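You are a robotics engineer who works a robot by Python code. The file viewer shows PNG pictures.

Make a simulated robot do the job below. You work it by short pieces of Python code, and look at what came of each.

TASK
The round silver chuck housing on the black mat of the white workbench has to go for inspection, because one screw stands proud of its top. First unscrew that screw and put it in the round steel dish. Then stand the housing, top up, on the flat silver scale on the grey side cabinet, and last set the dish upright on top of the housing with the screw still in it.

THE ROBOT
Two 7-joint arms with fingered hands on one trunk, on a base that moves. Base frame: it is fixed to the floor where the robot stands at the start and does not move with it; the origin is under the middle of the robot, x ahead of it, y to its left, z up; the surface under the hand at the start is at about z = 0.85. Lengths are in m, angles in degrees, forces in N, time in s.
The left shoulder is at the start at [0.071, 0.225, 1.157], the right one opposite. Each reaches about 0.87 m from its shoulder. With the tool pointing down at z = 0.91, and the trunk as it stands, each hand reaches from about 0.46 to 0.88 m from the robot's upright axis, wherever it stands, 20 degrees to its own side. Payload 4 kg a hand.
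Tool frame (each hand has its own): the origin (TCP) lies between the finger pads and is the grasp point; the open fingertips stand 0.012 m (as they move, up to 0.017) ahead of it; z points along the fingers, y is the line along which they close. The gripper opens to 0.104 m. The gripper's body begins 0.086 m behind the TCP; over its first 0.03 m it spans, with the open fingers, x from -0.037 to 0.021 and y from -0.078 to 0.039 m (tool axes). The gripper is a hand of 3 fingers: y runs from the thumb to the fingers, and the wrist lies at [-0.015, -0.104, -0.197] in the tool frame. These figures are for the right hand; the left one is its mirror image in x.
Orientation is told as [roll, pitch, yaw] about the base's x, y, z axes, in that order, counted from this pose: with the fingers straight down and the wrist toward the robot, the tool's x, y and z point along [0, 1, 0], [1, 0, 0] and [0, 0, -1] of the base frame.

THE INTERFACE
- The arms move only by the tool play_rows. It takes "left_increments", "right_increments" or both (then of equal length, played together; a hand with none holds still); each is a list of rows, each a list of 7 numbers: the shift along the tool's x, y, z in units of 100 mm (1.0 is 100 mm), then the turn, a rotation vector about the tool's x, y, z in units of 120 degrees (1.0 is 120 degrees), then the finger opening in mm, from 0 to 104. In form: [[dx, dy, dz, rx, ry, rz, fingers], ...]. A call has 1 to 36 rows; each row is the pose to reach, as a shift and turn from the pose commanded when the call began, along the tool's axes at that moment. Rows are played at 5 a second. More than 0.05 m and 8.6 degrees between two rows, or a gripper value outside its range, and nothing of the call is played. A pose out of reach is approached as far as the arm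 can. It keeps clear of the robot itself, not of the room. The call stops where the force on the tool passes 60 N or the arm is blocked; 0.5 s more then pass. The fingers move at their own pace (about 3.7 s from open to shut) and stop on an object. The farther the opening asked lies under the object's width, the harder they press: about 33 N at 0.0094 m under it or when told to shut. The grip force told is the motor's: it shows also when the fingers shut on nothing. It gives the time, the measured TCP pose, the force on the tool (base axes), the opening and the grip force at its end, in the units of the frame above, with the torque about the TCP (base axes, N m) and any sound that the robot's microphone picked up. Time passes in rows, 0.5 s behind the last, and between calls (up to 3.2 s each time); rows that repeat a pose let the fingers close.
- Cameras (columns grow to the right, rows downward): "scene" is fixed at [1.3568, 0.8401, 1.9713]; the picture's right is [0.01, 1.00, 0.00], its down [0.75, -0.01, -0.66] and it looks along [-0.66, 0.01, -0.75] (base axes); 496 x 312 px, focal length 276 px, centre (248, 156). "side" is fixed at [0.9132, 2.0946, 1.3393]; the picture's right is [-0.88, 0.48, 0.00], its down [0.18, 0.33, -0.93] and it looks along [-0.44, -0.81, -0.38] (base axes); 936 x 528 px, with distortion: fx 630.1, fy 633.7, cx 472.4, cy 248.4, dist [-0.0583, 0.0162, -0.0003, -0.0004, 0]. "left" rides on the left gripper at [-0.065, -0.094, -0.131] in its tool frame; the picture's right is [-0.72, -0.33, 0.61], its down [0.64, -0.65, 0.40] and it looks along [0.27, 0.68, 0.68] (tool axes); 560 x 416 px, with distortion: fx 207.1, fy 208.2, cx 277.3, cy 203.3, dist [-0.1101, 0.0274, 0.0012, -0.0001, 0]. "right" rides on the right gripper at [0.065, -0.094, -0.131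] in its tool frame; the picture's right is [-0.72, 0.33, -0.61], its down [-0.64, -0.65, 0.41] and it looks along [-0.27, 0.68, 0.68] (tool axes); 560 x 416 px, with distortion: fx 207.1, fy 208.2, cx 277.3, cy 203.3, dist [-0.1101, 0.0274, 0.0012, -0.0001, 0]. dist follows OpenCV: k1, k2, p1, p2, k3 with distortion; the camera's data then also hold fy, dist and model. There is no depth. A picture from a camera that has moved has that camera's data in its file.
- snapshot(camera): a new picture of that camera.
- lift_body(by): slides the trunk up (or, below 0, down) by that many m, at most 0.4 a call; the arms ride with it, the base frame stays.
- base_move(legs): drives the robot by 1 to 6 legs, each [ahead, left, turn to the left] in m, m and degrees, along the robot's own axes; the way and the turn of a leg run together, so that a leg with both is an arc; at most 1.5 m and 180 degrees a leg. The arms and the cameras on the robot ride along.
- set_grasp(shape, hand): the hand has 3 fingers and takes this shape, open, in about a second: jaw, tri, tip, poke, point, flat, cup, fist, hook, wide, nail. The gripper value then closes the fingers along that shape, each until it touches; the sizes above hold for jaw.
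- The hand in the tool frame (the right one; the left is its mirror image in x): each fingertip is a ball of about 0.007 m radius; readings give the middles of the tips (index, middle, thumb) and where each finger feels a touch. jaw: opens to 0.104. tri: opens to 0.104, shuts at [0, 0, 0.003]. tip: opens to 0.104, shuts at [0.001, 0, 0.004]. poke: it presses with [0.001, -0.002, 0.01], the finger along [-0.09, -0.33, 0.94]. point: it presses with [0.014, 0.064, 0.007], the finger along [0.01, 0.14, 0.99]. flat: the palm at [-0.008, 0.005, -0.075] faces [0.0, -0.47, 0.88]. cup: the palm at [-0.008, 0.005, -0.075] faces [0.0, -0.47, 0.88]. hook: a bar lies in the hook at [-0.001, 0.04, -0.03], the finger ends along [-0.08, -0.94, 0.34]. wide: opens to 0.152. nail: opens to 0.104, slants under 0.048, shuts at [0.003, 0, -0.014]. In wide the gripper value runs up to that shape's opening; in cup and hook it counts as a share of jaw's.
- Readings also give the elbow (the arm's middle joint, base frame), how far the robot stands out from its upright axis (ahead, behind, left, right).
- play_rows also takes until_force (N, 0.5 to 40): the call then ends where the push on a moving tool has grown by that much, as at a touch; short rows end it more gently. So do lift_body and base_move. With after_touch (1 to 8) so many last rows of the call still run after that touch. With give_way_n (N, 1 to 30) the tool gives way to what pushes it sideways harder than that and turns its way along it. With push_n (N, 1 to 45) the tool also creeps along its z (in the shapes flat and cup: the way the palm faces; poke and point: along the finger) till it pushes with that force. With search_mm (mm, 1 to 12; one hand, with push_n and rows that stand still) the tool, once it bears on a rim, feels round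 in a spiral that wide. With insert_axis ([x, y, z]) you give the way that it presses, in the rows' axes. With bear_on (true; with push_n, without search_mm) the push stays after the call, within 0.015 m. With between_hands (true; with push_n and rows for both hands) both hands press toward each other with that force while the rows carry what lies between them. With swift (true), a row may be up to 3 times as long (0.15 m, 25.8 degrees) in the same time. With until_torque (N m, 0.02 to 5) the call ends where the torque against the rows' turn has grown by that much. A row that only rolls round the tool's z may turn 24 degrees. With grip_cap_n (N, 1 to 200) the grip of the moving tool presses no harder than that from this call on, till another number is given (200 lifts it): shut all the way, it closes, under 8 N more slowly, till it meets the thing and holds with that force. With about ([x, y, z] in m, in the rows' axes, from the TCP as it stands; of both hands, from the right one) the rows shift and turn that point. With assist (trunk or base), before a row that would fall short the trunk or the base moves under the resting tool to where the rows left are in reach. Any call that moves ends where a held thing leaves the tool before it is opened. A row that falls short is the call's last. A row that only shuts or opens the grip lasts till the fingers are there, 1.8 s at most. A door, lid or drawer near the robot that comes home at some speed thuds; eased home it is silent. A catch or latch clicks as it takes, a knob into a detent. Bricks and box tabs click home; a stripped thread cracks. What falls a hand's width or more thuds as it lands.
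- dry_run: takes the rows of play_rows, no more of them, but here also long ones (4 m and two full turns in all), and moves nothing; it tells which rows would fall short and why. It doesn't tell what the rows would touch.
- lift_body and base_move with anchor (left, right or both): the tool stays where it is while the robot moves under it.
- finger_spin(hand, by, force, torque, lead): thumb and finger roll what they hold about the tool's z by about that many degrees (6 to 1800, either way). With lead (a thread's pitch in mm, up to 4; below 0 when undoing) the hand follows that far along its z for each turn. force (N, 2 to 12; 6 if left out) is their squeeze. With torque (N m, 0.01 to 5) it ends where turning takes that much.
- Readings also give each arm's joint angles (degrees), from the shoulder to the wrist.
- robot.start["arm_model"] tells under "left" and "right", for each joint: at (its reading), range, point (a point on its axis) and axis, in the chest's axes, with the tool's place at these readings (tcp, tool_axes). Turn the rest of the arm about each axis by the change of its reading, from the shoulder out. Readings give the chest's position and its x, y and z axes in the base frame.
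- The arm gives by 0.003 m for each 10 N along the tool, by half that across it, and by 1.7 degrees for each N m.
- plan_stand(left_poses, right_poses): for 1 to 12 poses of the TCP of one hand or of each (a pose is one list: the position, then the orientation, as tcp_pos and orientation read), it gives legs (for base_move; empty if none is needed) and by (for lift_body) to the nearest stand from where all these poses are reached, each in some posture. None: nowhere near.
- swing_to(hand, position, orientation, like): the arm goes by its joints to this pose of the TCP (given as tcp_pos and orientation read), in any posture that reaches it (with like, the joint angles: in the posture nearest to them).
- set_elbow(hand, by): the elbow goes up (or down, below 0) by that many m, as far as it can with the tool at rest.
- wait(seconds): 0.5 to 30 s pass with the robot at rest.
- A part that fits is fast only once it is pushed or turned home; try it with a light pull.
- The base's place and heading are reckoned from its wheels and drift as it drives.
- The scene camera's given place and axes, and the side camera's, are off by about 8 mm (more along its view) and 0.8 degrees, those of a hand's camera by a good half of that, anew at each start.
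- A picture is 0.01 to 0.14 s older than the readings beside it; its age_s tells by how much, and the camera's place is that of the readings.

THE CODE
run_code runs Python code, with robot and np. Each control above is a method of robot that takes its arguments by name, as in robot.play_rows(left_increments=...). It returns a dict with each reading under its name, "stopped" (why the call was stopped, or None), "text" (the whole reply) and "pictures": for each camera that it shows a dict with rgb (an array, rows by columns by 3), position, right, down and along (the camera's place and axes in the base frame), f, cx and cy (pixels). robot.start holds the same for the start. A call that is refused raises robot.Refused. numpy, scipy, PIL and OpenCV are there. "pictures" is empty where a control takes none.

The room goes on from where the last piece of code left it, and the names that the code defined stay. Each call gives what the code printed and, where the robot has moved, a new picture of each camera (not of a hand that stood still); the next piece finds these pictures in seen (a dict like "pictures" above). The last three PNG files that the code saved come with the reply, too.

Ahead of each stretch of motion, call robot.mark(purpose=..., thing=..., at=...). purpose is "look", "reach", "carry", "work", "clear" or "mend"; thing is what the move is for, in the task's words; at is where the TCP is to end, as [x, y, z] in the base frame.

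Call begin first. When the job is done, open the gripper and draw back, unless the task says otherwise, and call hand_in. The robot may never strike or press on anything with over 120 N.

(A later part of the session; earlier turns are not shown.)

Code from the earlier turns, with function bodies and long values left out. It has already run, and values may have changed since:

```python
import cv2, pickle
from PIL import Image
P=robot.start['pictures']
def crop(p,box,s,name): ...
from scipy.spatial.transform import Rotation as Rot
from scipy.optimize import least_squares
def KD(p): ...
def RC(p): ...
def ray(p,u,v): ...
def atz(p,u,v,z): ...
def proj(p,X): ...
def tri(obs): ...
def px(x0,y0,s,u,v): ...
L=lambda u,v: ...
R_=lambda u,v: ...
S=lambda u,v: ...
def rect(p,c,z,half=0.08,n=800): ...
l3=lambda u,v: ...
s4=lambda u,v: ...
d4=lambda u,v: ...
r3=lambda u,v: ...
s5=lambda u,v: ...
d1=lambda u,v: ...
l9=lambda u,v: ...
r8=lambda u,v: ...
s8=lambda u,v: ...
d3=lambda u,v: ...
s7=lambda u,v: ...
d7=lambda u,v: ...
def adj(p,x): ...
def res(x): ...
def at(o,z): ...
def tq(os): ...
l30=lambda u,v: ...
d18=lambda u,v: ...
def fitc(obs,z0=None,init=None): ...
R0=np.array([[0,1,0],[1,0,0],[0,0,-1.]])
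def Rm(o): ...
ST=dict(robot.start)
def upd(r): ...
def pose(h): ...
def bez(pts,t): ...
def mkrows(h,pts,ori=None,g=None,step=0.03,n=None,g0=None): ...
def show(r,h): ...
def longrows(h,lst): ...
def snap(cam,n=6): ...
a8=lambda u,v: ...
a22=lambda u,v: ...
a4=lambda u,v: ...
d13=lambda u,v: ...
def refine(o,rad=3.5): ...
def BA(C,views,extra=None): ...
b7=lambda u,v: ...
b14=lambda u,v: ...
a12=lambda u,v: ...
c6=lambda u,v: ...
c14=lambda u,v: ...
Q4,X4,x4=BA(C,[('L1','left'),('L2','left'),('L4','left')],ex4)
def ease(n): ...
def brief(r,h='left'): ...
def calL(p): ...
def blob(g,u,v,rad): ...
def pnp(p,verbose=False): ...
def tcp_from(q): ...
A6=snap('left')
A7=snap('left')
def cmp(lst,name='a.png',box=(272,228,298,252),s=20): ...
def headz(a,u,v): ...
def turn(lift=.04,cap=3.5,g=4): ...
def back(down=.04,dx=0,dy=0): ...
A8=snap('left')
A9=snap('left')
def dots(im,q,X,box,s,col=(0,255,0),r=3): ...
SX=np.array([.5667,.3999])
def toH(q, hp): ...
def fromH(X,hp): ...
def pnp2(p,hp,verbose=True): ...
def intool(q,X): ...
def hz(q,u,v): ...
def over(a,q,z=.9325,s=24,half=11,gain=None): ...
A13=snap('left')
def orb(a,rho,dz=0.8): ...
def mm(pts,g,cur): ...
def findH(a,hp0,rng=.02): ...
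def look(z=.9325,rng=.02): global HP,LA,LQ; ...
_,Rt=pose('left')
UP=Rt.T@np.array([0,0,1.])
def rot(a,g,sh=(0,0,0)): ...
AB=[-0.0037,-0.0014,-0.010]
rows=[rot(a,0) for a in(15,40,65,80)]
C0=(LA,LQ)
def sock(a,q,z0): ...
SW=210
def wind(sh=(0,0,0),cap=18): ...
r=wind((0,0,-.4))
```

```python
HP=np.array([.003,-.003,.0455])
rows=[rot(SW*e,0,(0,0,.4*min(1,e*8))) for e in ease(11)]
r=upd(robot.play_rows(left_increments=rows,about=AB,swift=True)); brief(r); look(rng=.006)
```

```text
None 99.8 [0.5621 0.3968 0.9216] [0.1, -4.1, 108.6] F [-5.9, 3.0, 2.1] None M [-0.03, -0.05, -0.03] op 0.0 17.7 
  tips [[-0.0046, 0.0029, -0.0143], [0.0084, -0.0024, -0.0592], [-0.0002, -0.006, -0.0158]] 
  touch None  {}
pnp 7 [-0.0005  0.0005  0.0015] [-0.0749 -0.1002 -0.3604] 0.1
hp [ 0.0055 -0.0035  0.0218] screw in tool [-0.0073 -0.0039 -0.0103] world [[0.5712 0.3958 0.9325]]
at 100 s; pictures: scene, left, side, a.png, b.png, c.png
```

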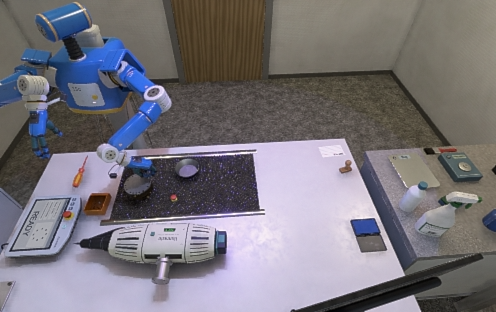

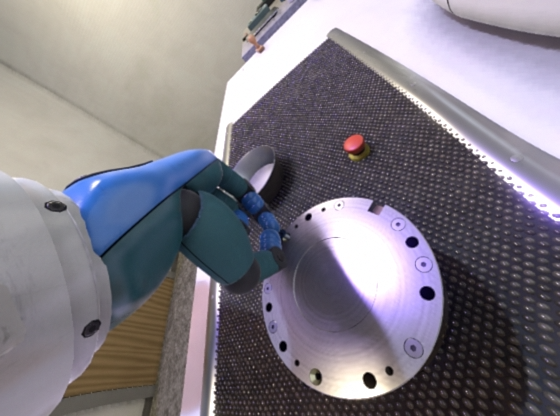

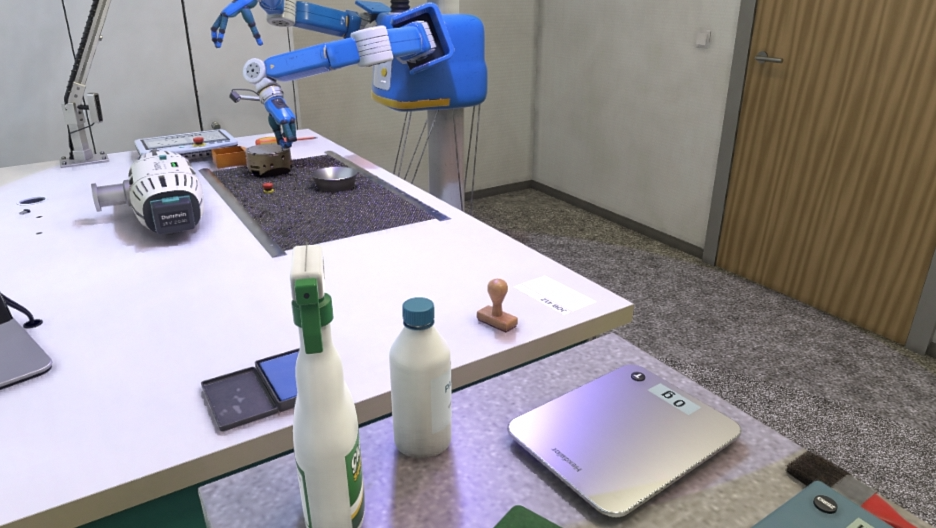

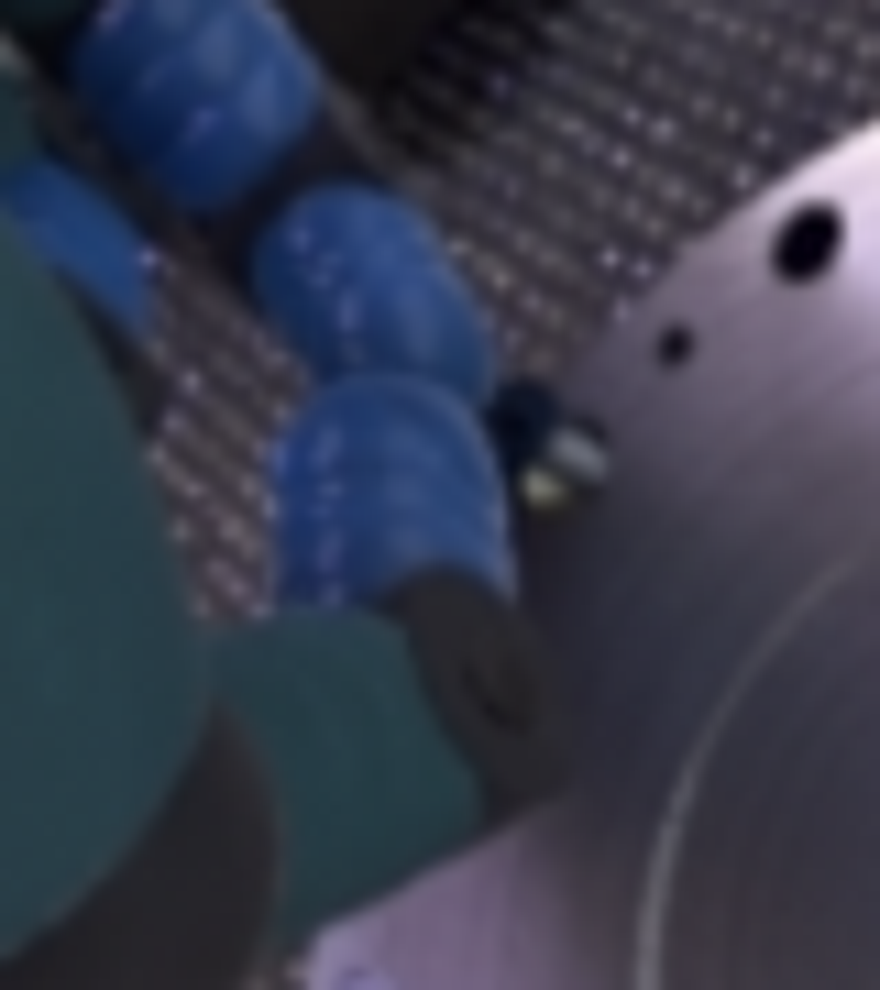

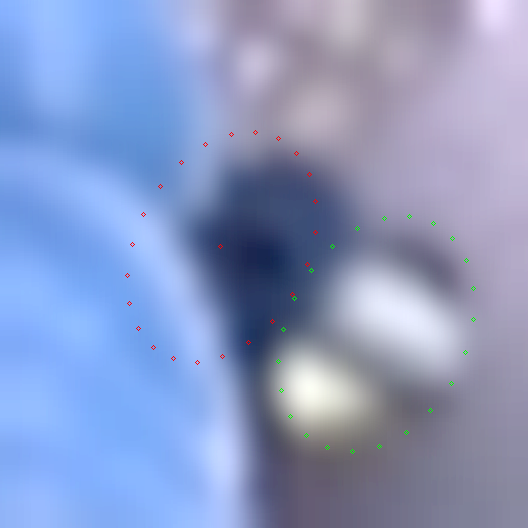

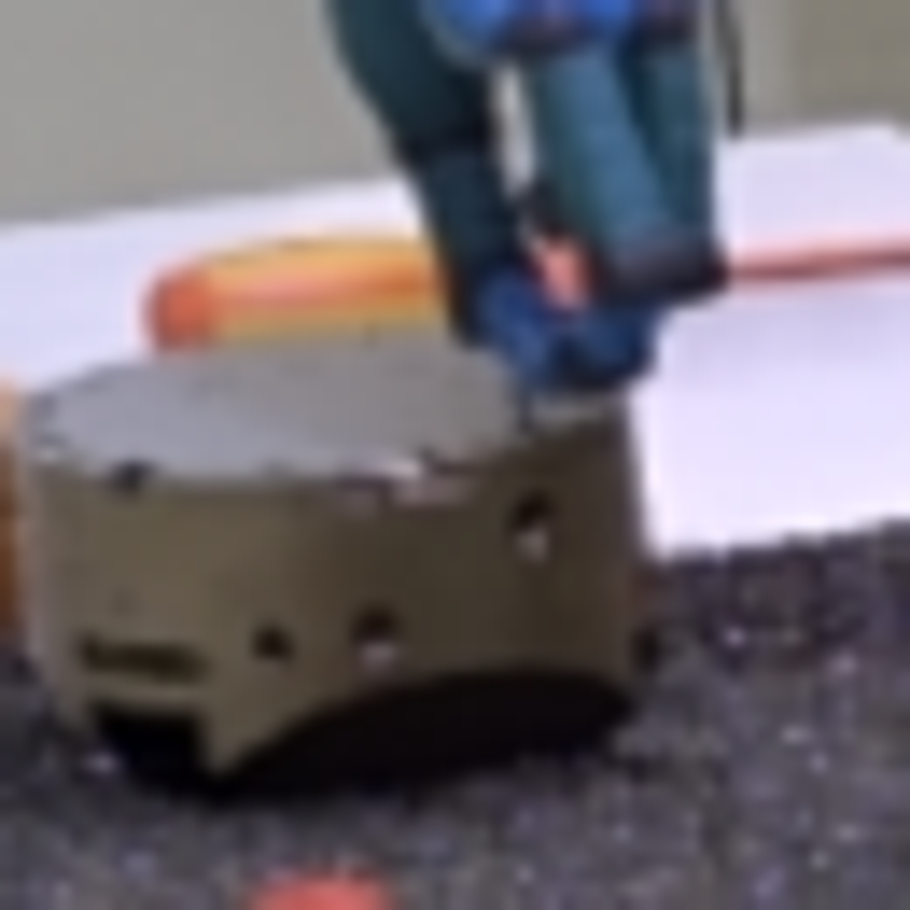

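```python
robot.mark(purpose='mend',thing='screw that stands proud of the chuck housing',at=[0.567,0.396,0.922])
r=upd(robot.play_rows(left_increments=[rot(0,18)]*2)); brief(r); look(rng=.004); C1=(LA,LQ); print(sock(LA,LQ,.9328))
Image.fromarray(np.hstack([over(*C0),over(*C1)])).save('b.png')
```

```text
None 101.5 [0.5633 0.3986 0.9212] [0.1, -3.9, 108.8] F [-0.6, 0.0, -0.8] [-1.97, -0.02, 0.53] M [0.03, -0.01, -0.01] op 0.0197 0.2 
  tips [[-0.0032, 0.0168, -0.0144], [0.0092, -0.0042, -0.0471], [-0.0016, -0.0175, -0.015]] 
  touch None  {}
pnp 7 [-0.0006 -0.      0.0013] [-0.1542 -0.039  -1.01  ] 0.14
hp [ 0.0039 -0.0025  0.0216] screw in tool [-0.0066 -0.0037 -0.0109] world [[0.5696 0.3967 0.9325]]
(0.9327, 0.48)
at 102 s; pictures: scene, left, side, a.png, c.png, b.png
```

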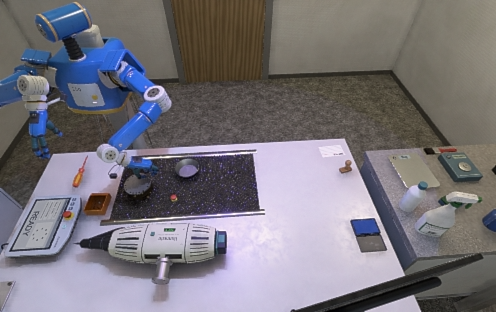

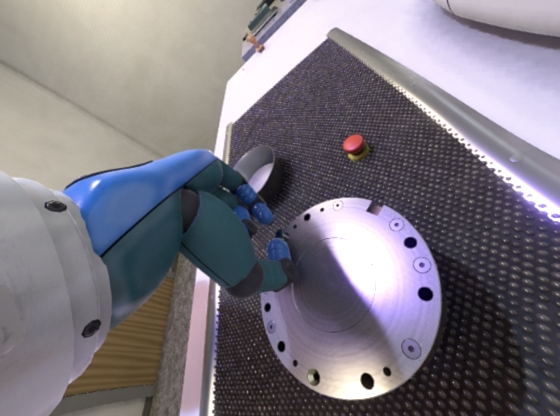

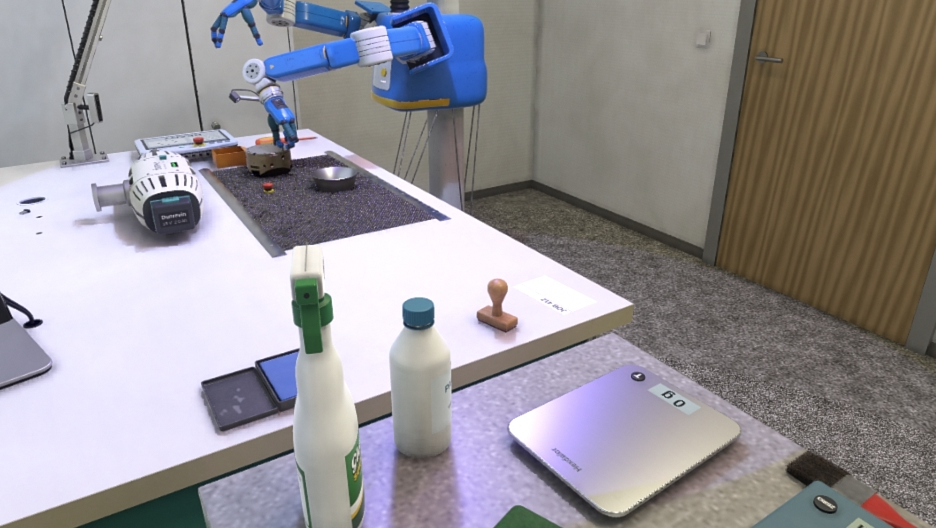

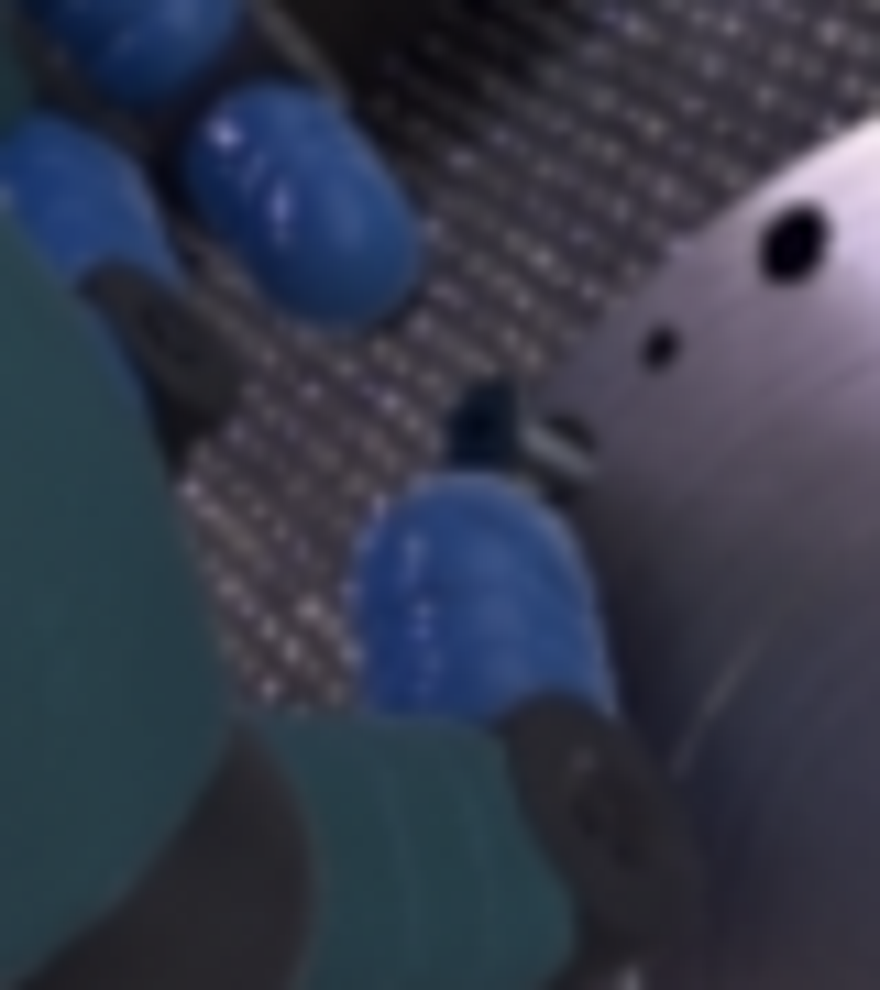

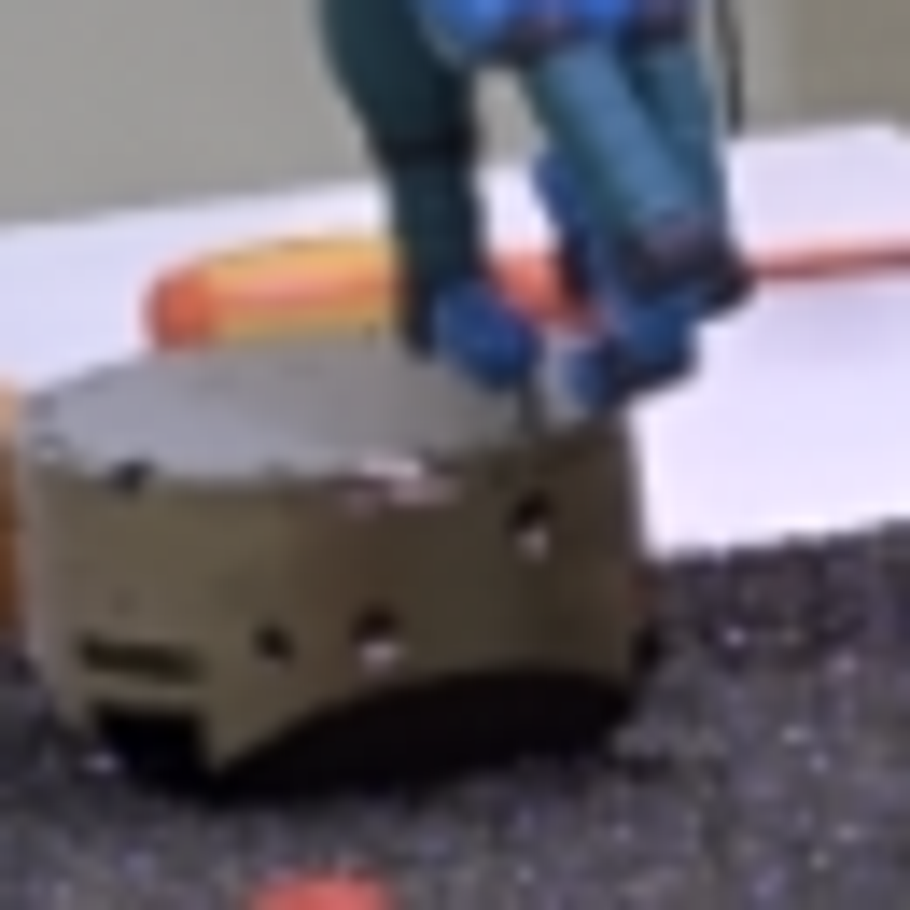

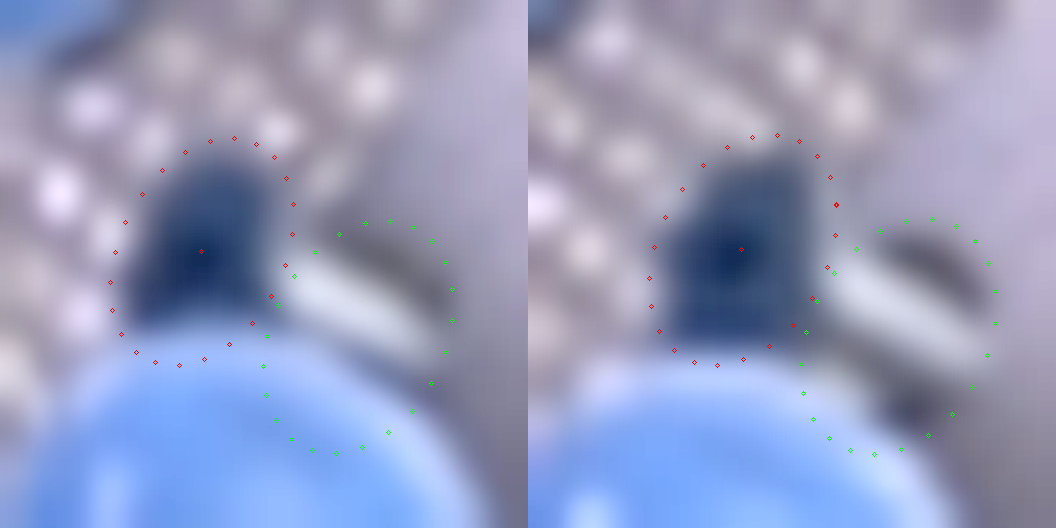

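```python
Q=Q4
print('tip',X4['sdtip'])
print('butt',tq([r3(590,940),l3(910,148),s4(298,268),d4(542,130)]))
print('collar',tq([r3(507,1130),s4(326,202),d4(668,120)]))
print('handle w',np.linalg.norm(at(r3(538,1000),.864)-at(r3(592,1020),.864)))
for yaw in(97,-83):
    print(yaw,robot.dry_run(right_increments=longrows('right',[((.53,.035,.95),(0,0,yaw)),((.53,.035,.865),(0,0,yaw))]))['text'])
def ori(R): return Rot.from_matrix(R@R0.T).as_euler('xyz',degrees=True)
for sx in(1,-1):
  for az in(20,45,70,90):
    z=np.array([np.cos(np.radians(az)),np.sin(np.radians(az)),0]); xx=np.array([0,0,-sx*1.]); R=np.c_[xx,np.cross(z,xx),z]
    print(sx,az,robot.plan_stand(right_poses=[[.568,.396,1.07,*map(float,ori(R))]])['text'].replace('\n','; '))
```

```text
tip [0.3739 0.0111 0.8583]
butt (array([0.5809, 0.0351, 0.8675]), [0.0009, 0.005, 0.0032, 0.0035])
collar (array([0.4769, 0.0213, 0.8631]), [0.002, 0.0017, 0.0015])
handle w 0.037167923575260525
97 every row is in reach
right fingertips at the last pose, as now bent (base frame): [[0.516, 0.09, 0.863], [0.533, 0.093, 0.862], [0.536, -0.025, 0.864]]
-83 every row is in reach
right fingertips at the last pose, as now bent (base frame): [[0.542, -0.023, 0.863], [0.525, -0.026, 0.862], [0.522, 0.092, 0.864]]
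1 20 legs: [[0.075, 0.075, 0.0]]; by: 0.0
1 45 legs: [[0.075, 0.075, 0.0]]; by: 0.0
1 70 legs: [[0.0, 0.15, 0.0], [0.0, 0.0, 15.0]]; by: 0.0
1 90 legs: [[0.0, 0.0, 60.0]]; by: 0.0
-1 20 legs: [[0.0, 0.225, 0.0]]; by: 0.0
-1 45 legs: [[0.0, 0.15, 0.0]]; by: 0.0
-1 70 legs: [[0.0, 0.15, 0.0]]; by: 0.0
-1 90 legs: [[0.0, 0.0, 15.0]]; by: 0.0
at 102 s; pictures: scene, side
```

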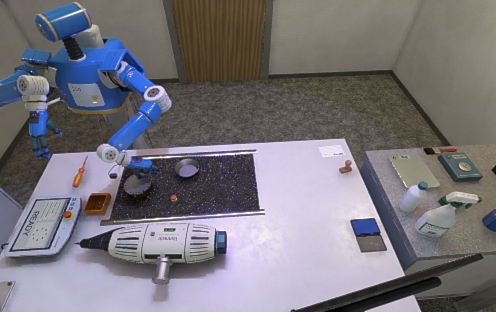

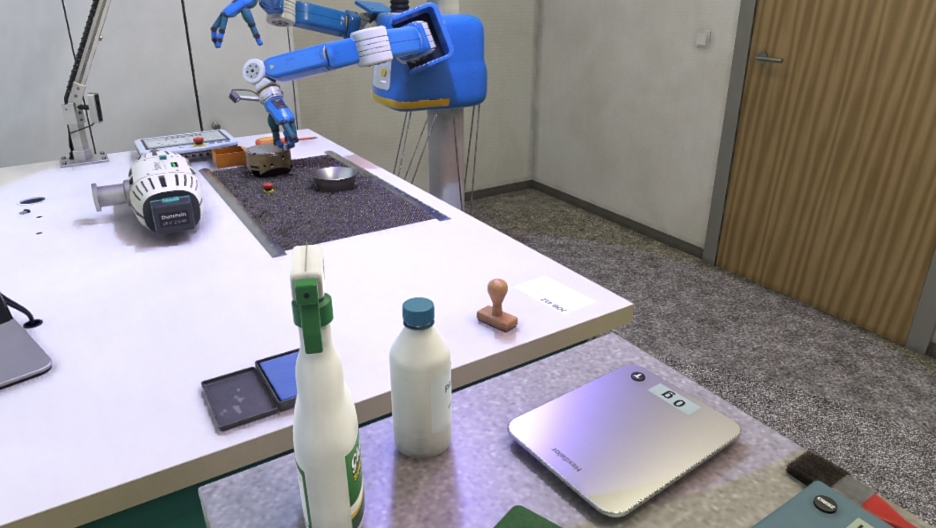

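```python
ims=[rect(calL(a),(.392,.012),.857,half=.03,n=400) for a in(A6,A7,A8,A9)]
Image.fromarray(np.hstack(ims)).save('a.png')
crop(snap('scene'),(78,150,98,175),36,'b.png')
crop(A13,(470,40,560,110),11,'c.png')
```

```text
at 102 s; pictures: a.png, b.png, c.png
```

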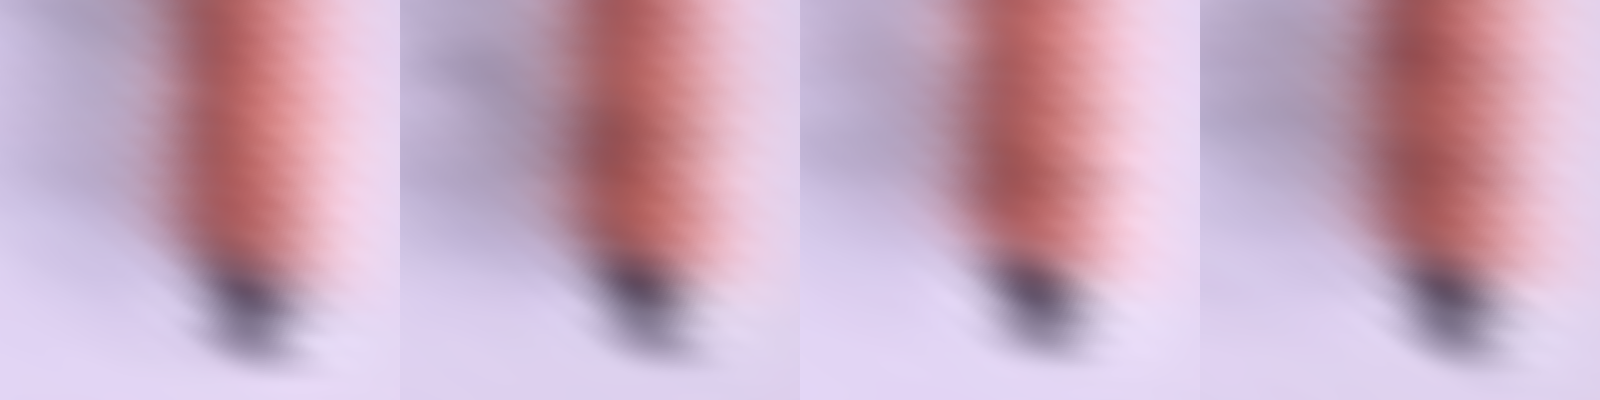

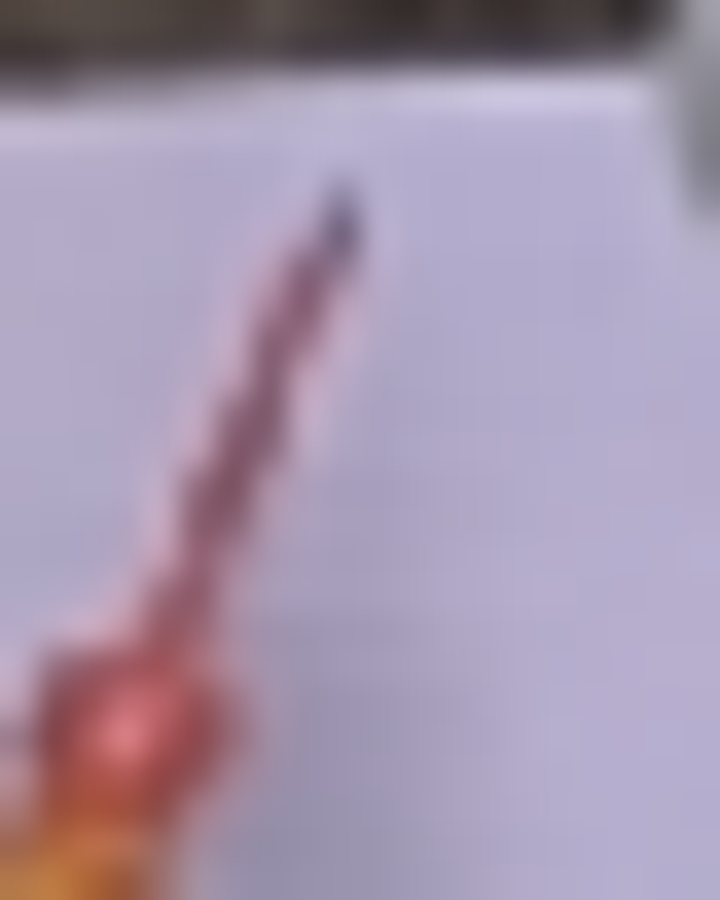

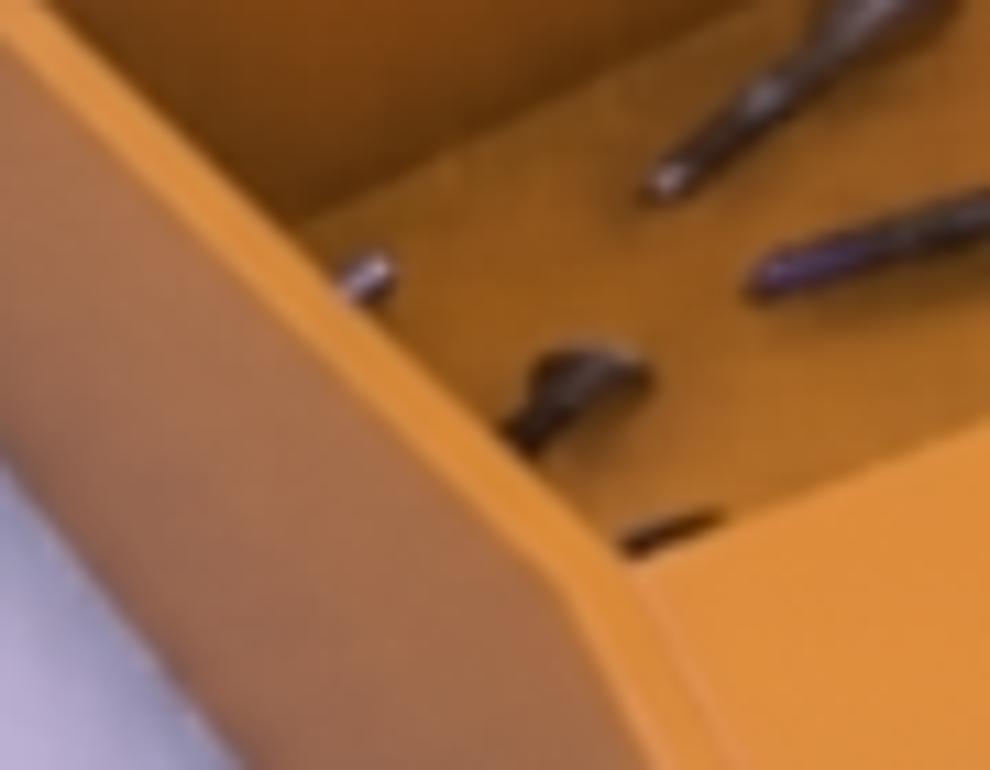

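```python
robot.mark(purpose='reach',thing='screwdriver for the screw',at=[0.51,0.026,0.87])
r=upd(robot.play_rows(right_increments=mkrows('right',[(.52,.03,1.1),(.505,.025,.915)],(0,0,97),56,n=18))); show(r,'right')
R1=snap('right'); print(proj(R1,X4['sdtip']))
u,v=proj(R1,[.385,.012,.857])[0].astype(int); crop(R1,(max(0,u-30),v-25,max(0,u-30)+60,v+25),16,'a.png')
```

```text
stopped: None t 106.1
  right_tcp_pos [0.5035, 0.024, 0.9166]
  right_orientation [-0.1, -0.2, 97.1]
  right_wrist_force [1.0, 0.2, -0.1]
  right_moment [0.0, 0.0, 0.02]
  right_opening 0.0553
  right_gripper_force 0.1
  right_shape jaw
  right_fingertips [[0.0059, 0.035, 0.004], [-0.0116, 0.0346, 0.0033], [-0.0007, -0.0367, 0.0031]]
  right_joint angles [59.5, 37.7, -52.2, 97.7, 91.1, -70.3, -35.2]
  right_elbow [0.3625, -0.3491, 1.0626]
  right joints allow a turn about the tool's z of [190.0, -140.0]
  trunk travel left (down, up) [-0.576, 0.364]
  robot x, y, heading [0.0026, -0.0039, 0.2]
  stands out [0.683, 0.305, 0.522, 0.422]
  chest position [0.0036, 0.0008, 1.1588]
[[132.4379 170.6627]]
at 106 s; pictures: scene, right, side, a.png
```

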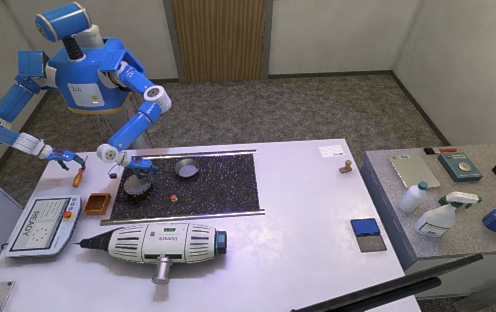

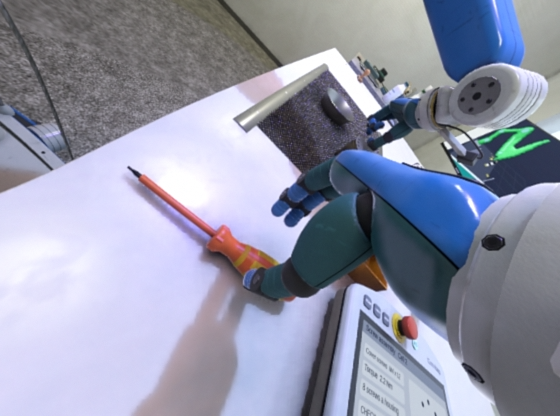

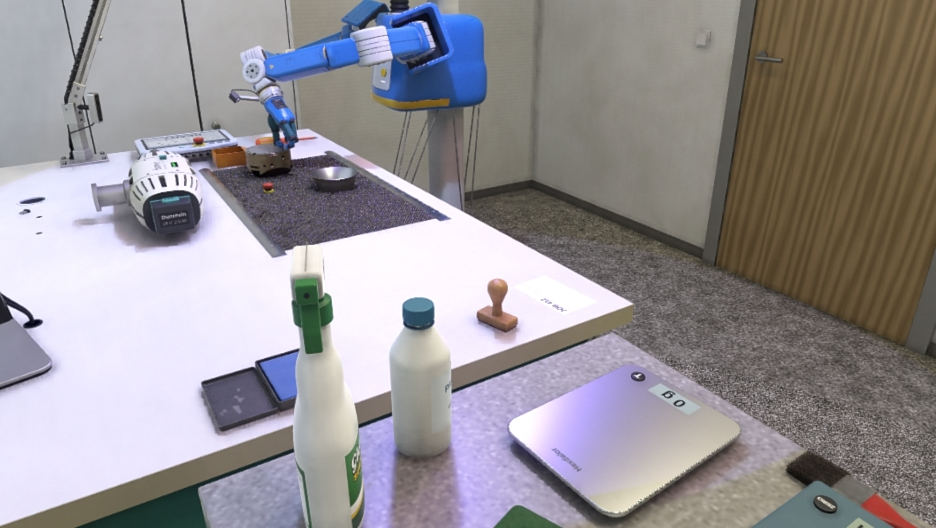

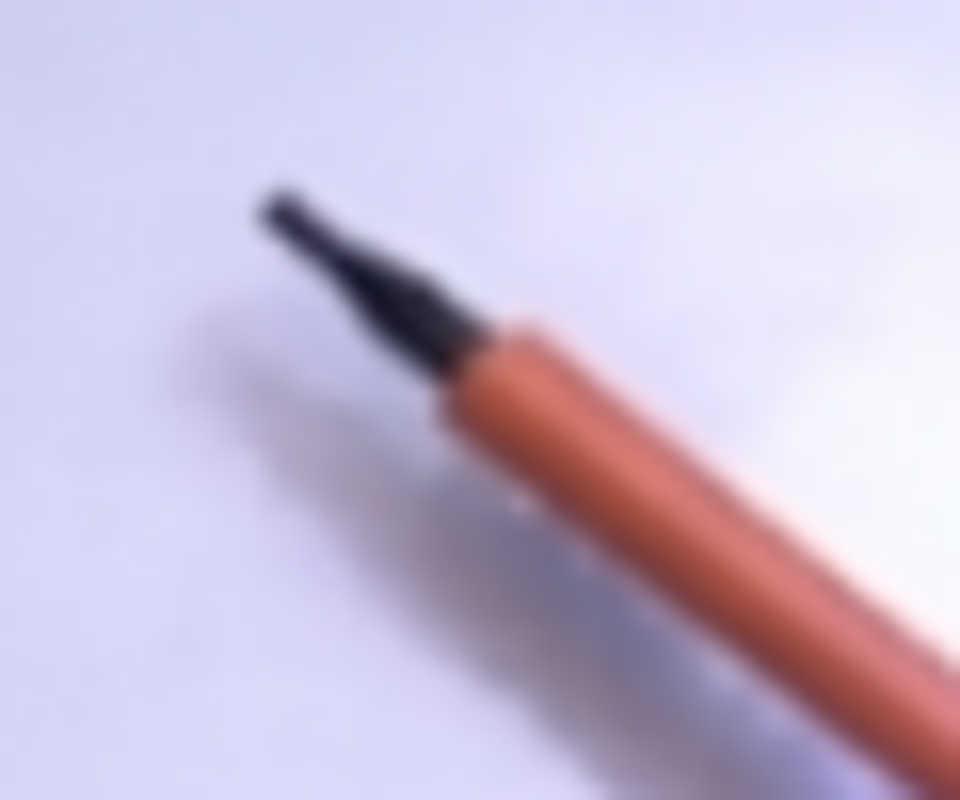

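```python
yR=x4[18:24]
def calR(p):
    M=RC(p).T@RC(P['right']); return adj(p,np.r_[M@yR[:3],M@yR[3:]])
Image.fromarray(np.hstack([rect(calR(R1),(.475,.023),.863,half=.12,n=720),rect(Q4['right'],(.475,.023),.863,half=.12,n=720)])).save('a.png')
pr,Rr_=pose('right'); ftr=np.array(ST['right_fingertips'])@Rr_.T+pr
s=6; box=(190,170,340,310); im=np.array(Image.fromarray(R1['rgb']).crop(box).resize((150*s,140*s),Image.BICUBIC))
dots(im,calR(R1),ftr,box,s,r=45); Image.fromarray(im).save('b.png')
AM=robot.start['arm_model']
def fk(h,qd):
    m=AM[h]; T=np.eye(4); pts=[]
    for i in range(7):
        p=np.array(m['point'][i]); pts.append(T[:3,:3]@p+T[:3,3])
        Rr=Rot.from_rotvec(np.array(m['axis'][i])*np.radians(qd[i]-m['at'][i])).as_matrix()
        Ti=np.eye(4); Ti[:3,:3]=Rr; Ti[:3,3]=p-Rr@p; T=T@Ti
    return T[:3,:3]@m['tcp']+T[:3,3],T[:3,:3]@np.array(m['tool_axes']).T,np.array(pts)
def ik(h,p,R,q0,wreg=.002):
    m=AM[h]; lo,hi=np.array(m['range']).T; mid=(lo+hi)/2
    def res(q):
        pp,RR,_=fk(h,q); return np.r_[(pp-p)*10,Rot.from_matrix(RR@R.T).as_rotvec()*2,wreg*10*((q-mid)/(hi-lo)*2)**3]
    s=least_squares(res,np.clip(q0,lo+.1,hi-.1),bounds=(lo,hi),x_scale=30,max_nfev=40)
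    return s.x,np.linalg.norm(s.fun[:6]),np.minimum(s.x-lo,hi-s.x).min()
print(fk('right',ST['right_joint angles'])[0]+ST['chest position'],pr)
def Rhor(az):
    z=np.array([np.cos(np.radians(az)),np.sin(np.radians(az)),0]); xx=np.array([0,0,-1.]); return np.c_[xx,np.cross(z,xx),z]
for by in(.25,.35):
  for h in(.1,.2):
    for az in(20,40,60):
        q,e,mg=ik('right',np.array([.58,.396-by,1.075-1.157-h]),Rhor(az),np.array(ST['right_joint angles']))
        print(by,h,az,q.round(),round(e,3),round(mg),fk('right',q)[2][3].round(2))
```

```text
[0.5027 0.0216 0.919 ] [0.5035 0.024  0.9166]
0.25 0.1 20 [ 44.  27. -59. 104. -11. -18. -28.] 0.0 40 [ 0.31 -0.32 -0.2 ]
0.25 0.1 40 [ 60.  37. -74.  95.  28.  12. -50.] 0.0 49 [ 0.36 -0.35 -0.11]
0.25 0.1 60 [  39.    9.  -23.   76.  107.  -66. -162.] 0.001 10 [ 0.3  -0.24 -0.23]
0.25 0.2 20 [ 33.  20. -58.  91. -43.  -6.  -9.] 0.0 43 [ 0.27 -0.3  -0.25]
0.25 0.2 40 [ 49.  29. -71.  82.   8.  20. -43.] 0.0 52 [ 0.33 -0.32 -0.18]
0.25 0.2 60 [  32.   -4.   -9.   65.   90.  -77. -172.] 0.107 0 [ 0.26 -0.18 -0.26]
0.35 0.1 20 [ 35.  40. -51. 113.  10. -10. -48.] 0.0 31 [ 0.27 -0.4  -0.19]
0.35 0.1 40 [ 57.  52. -74. 101.  22.  20. -43.] 0.0 43 [ 0.32 -0.42 -0.08]
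0.35 0.1 60 [  33.   14.  -13.   81.  108.  -77. -161.] 0.001 11 [ 0.28 -0.28 -0.24]
0.35 0.2 20 [ 26.  33. -52. 100. -25.   2. -24.] 0.0 44 [ 0.23 -0.37 -0.24]
0.35 0.2 40 [ 48.  44. -75.  89.  16.  28. -47.] 0.0 55 [ 0.31 -0.39 -0.14]
0.35 0.2 60 [  28.    0.    2.   70.   90.  -90. -172.] 0.063 0 [ 0.25 -0.21 -0.27]
at 106 s; pictures: a.png, b.png
```

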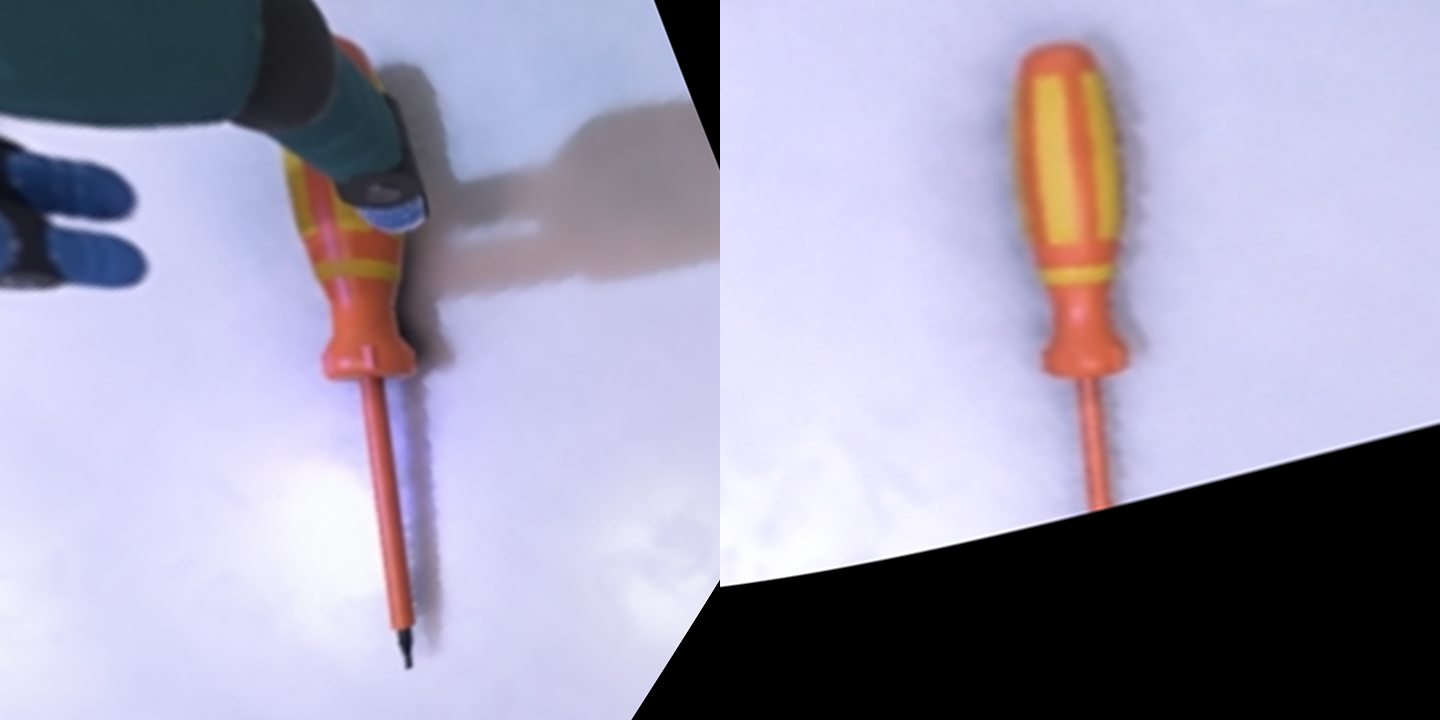

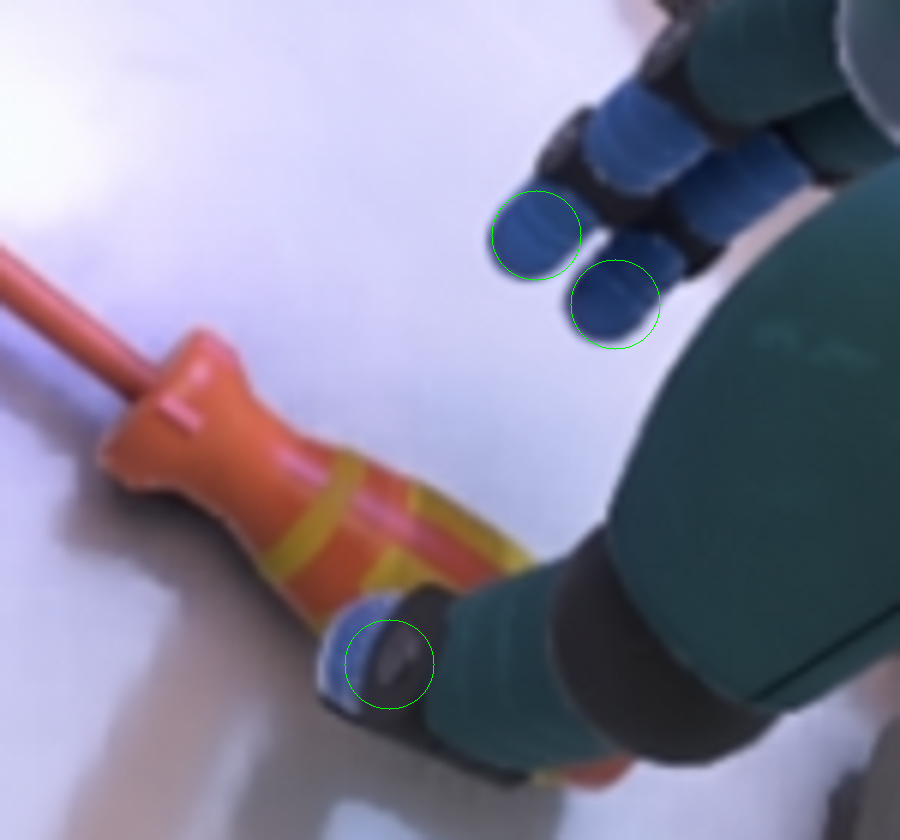

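```python
robot.mark(purpose='reach',thing='screwdriver for the screw',at=[0.488,0.0215,0.8675])
rows=mkrows('right',[(.489,.0215,.90),(.488,.0215,.8672)],(0,0,96.4),42,n=6,g0=54)
rows+=[rows[-1][:6]+[0.]]*3
r=upd(robot.play_rows(right_increments=rows,grip_cap_n=20)); brief(r,'right'); PICK=(np.array(r['right_tcp_pos']),r['right_orientation'])
R2=snap('right'); crop(R2,(130,110,340,310),5,'a.png')
```

```text
None 109.7 [0.4896 0.0208 0.8677] [0.1, 0.3, 96.1] F [0.5, -0.3, 0.8] [0.09, -0.12, 0.49] M [0.0, 0.01, -0.04] op 0.0168 14.1 
  tips [[0.0061, 0.0117, 0.0039], [-0.0111, 0.0155, 0.003], [0.0001, -0.0154, 0.0032]] 
  touch [[0.0064, 0.0079, 0.0042], [-0.013, 0.0126, 0.0023], [0.0014, -0.0112, 0.0017]] [[0.4824, 0.028, 0.8635], [0.5012, 0.0347, 0.8653], [0.4894, 0.0095, 0.8661]] {}
at 110 s; pictures: scene, right, side, a.png
```

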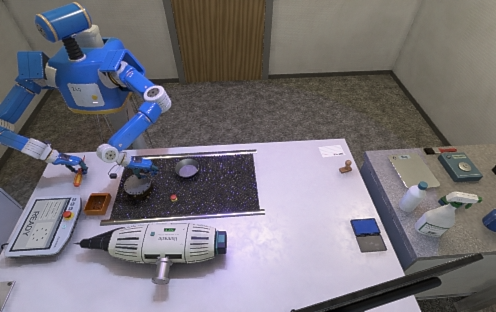

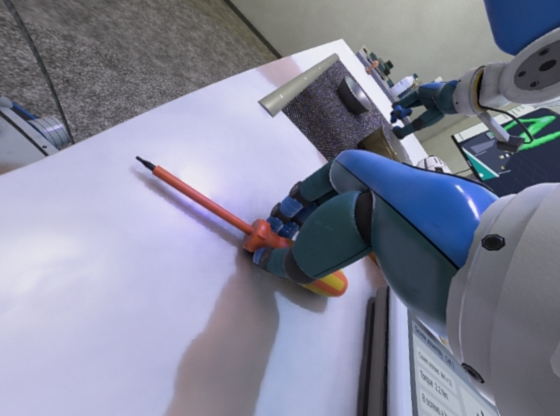

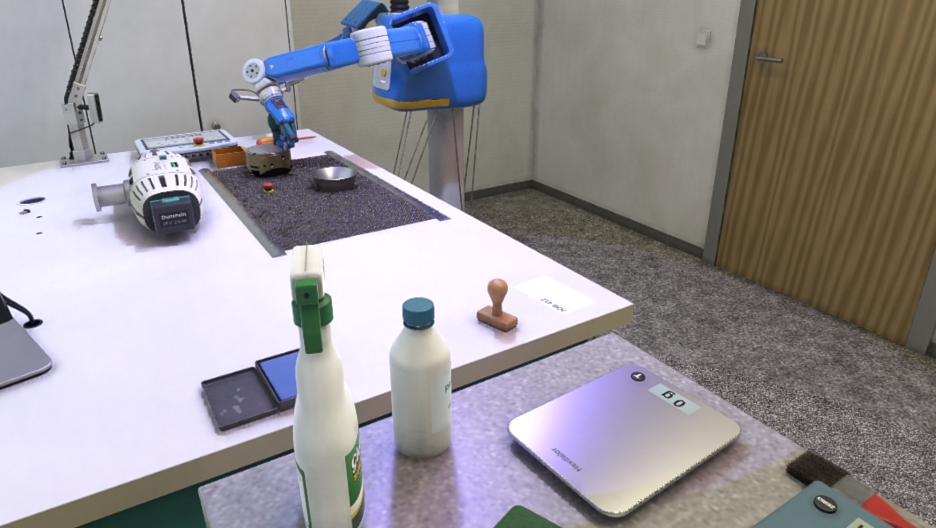

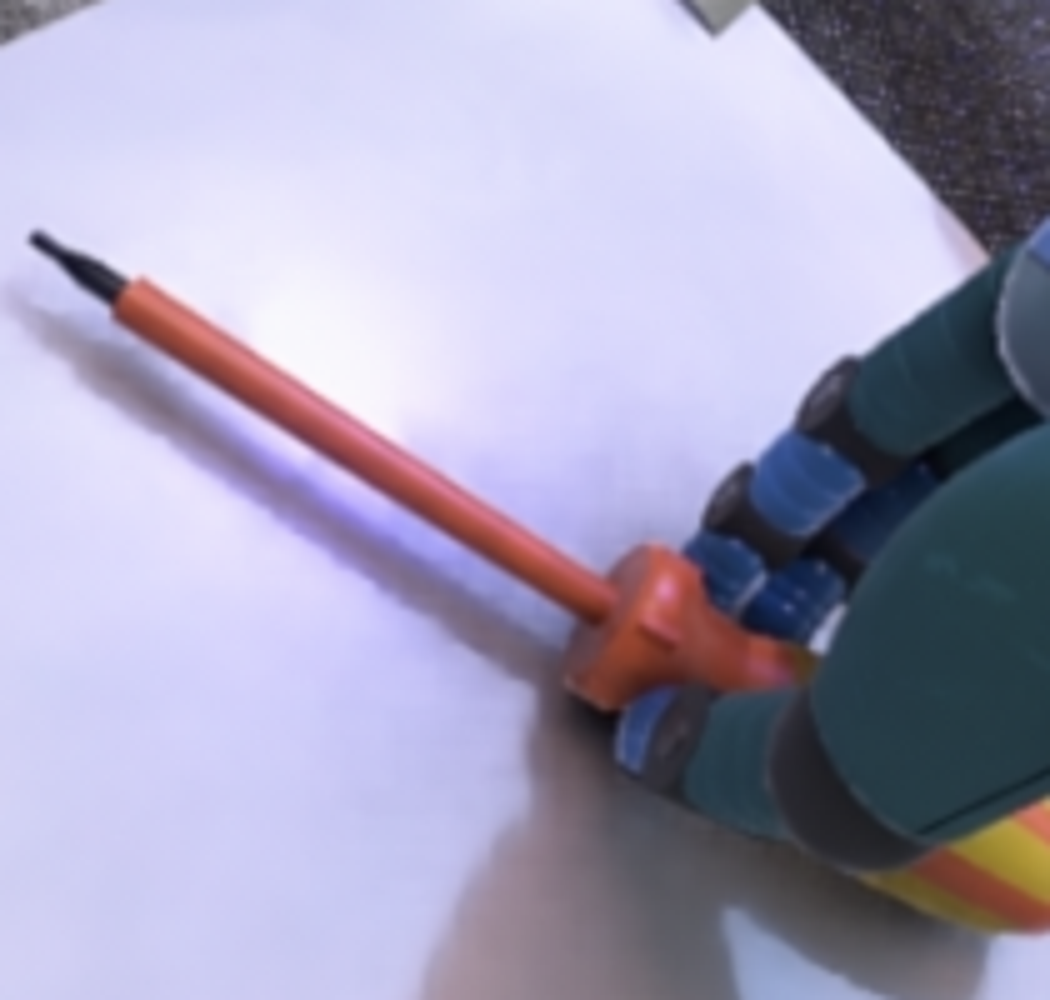

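```python
robot.mark(purpose='carry',thing='screwdriver for the screw',at=[0.57,0.396,1.06])
r=upd(robot.lift_body(by=0.15)); brief(r,'right'); brief(r,'left')
r=upd(robot.set_grasp(shape='jaw',hand='left'))
n=20
rR=mkrows('right',[(.53,.04,1.07),(.585,.09,1.08)],ori(Rhor(30)),0,n=n)
rL=mkrows('left',[(.568,.40,1.215)],(0,0,-70),70,n=n)
print(robot.dry_run(left_increments=rL,right_increments=rR)['text'])
R3=snap('right'); crop(R3,(130,110,340,310),5,'a.png')
```

```text
None 112.1 [0.4887 0.0195 1.0172] [0.2, 0.3, 96.1] F [-0.9, 0.4, -0.1] None M [0.0, 0.02, 0.01] op 0.0149 20.0 
  tips [[0.0063, 0.0112, 0.0051], [-0.0102, 0.0165, 0.0042], [0.0001, -0.0154, 0.0032]] 
  touch [[0.0087, 0.0082, 0.0043], [-0.0124, 0.0118, 0.0051], [0.0008, -0.0106, 0.0019]] [[0.4792, 0.0267, 1.0129], [0.4998, 0.0325, 1.012], [0.489, 0.0089, 1.0154]] {}
None 112.1 [0.5638 0.3969 1.0719] [0.2, -3.9, 108.8] F [-0.5, 0.3, -0.7] None M [0.0, -0.02, 0.0] op 0.0191 0.0 
  tips [[-0.0032, 0.0168, -0.0144], [0.0092, -0.0042, -0.0471], [-0.0037, -0.0173, -0.0151]] 
  touch None  {}
every row is in reach
left fingertips at the last pose, as now bent (base frame): [[0.582, 0.344, 1.211], [0.597, 0.352, 1.211], [0.547, 0.455, 1.213]]
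right fingertips at the last pose, as now bent (base frame): [[0.582, 0.103, 1.075], [0.58, 0.106, 1.091], [0.594, 0.079, 1.079]]
at 114 s; pictures: scene, right, left, side, a.png
```

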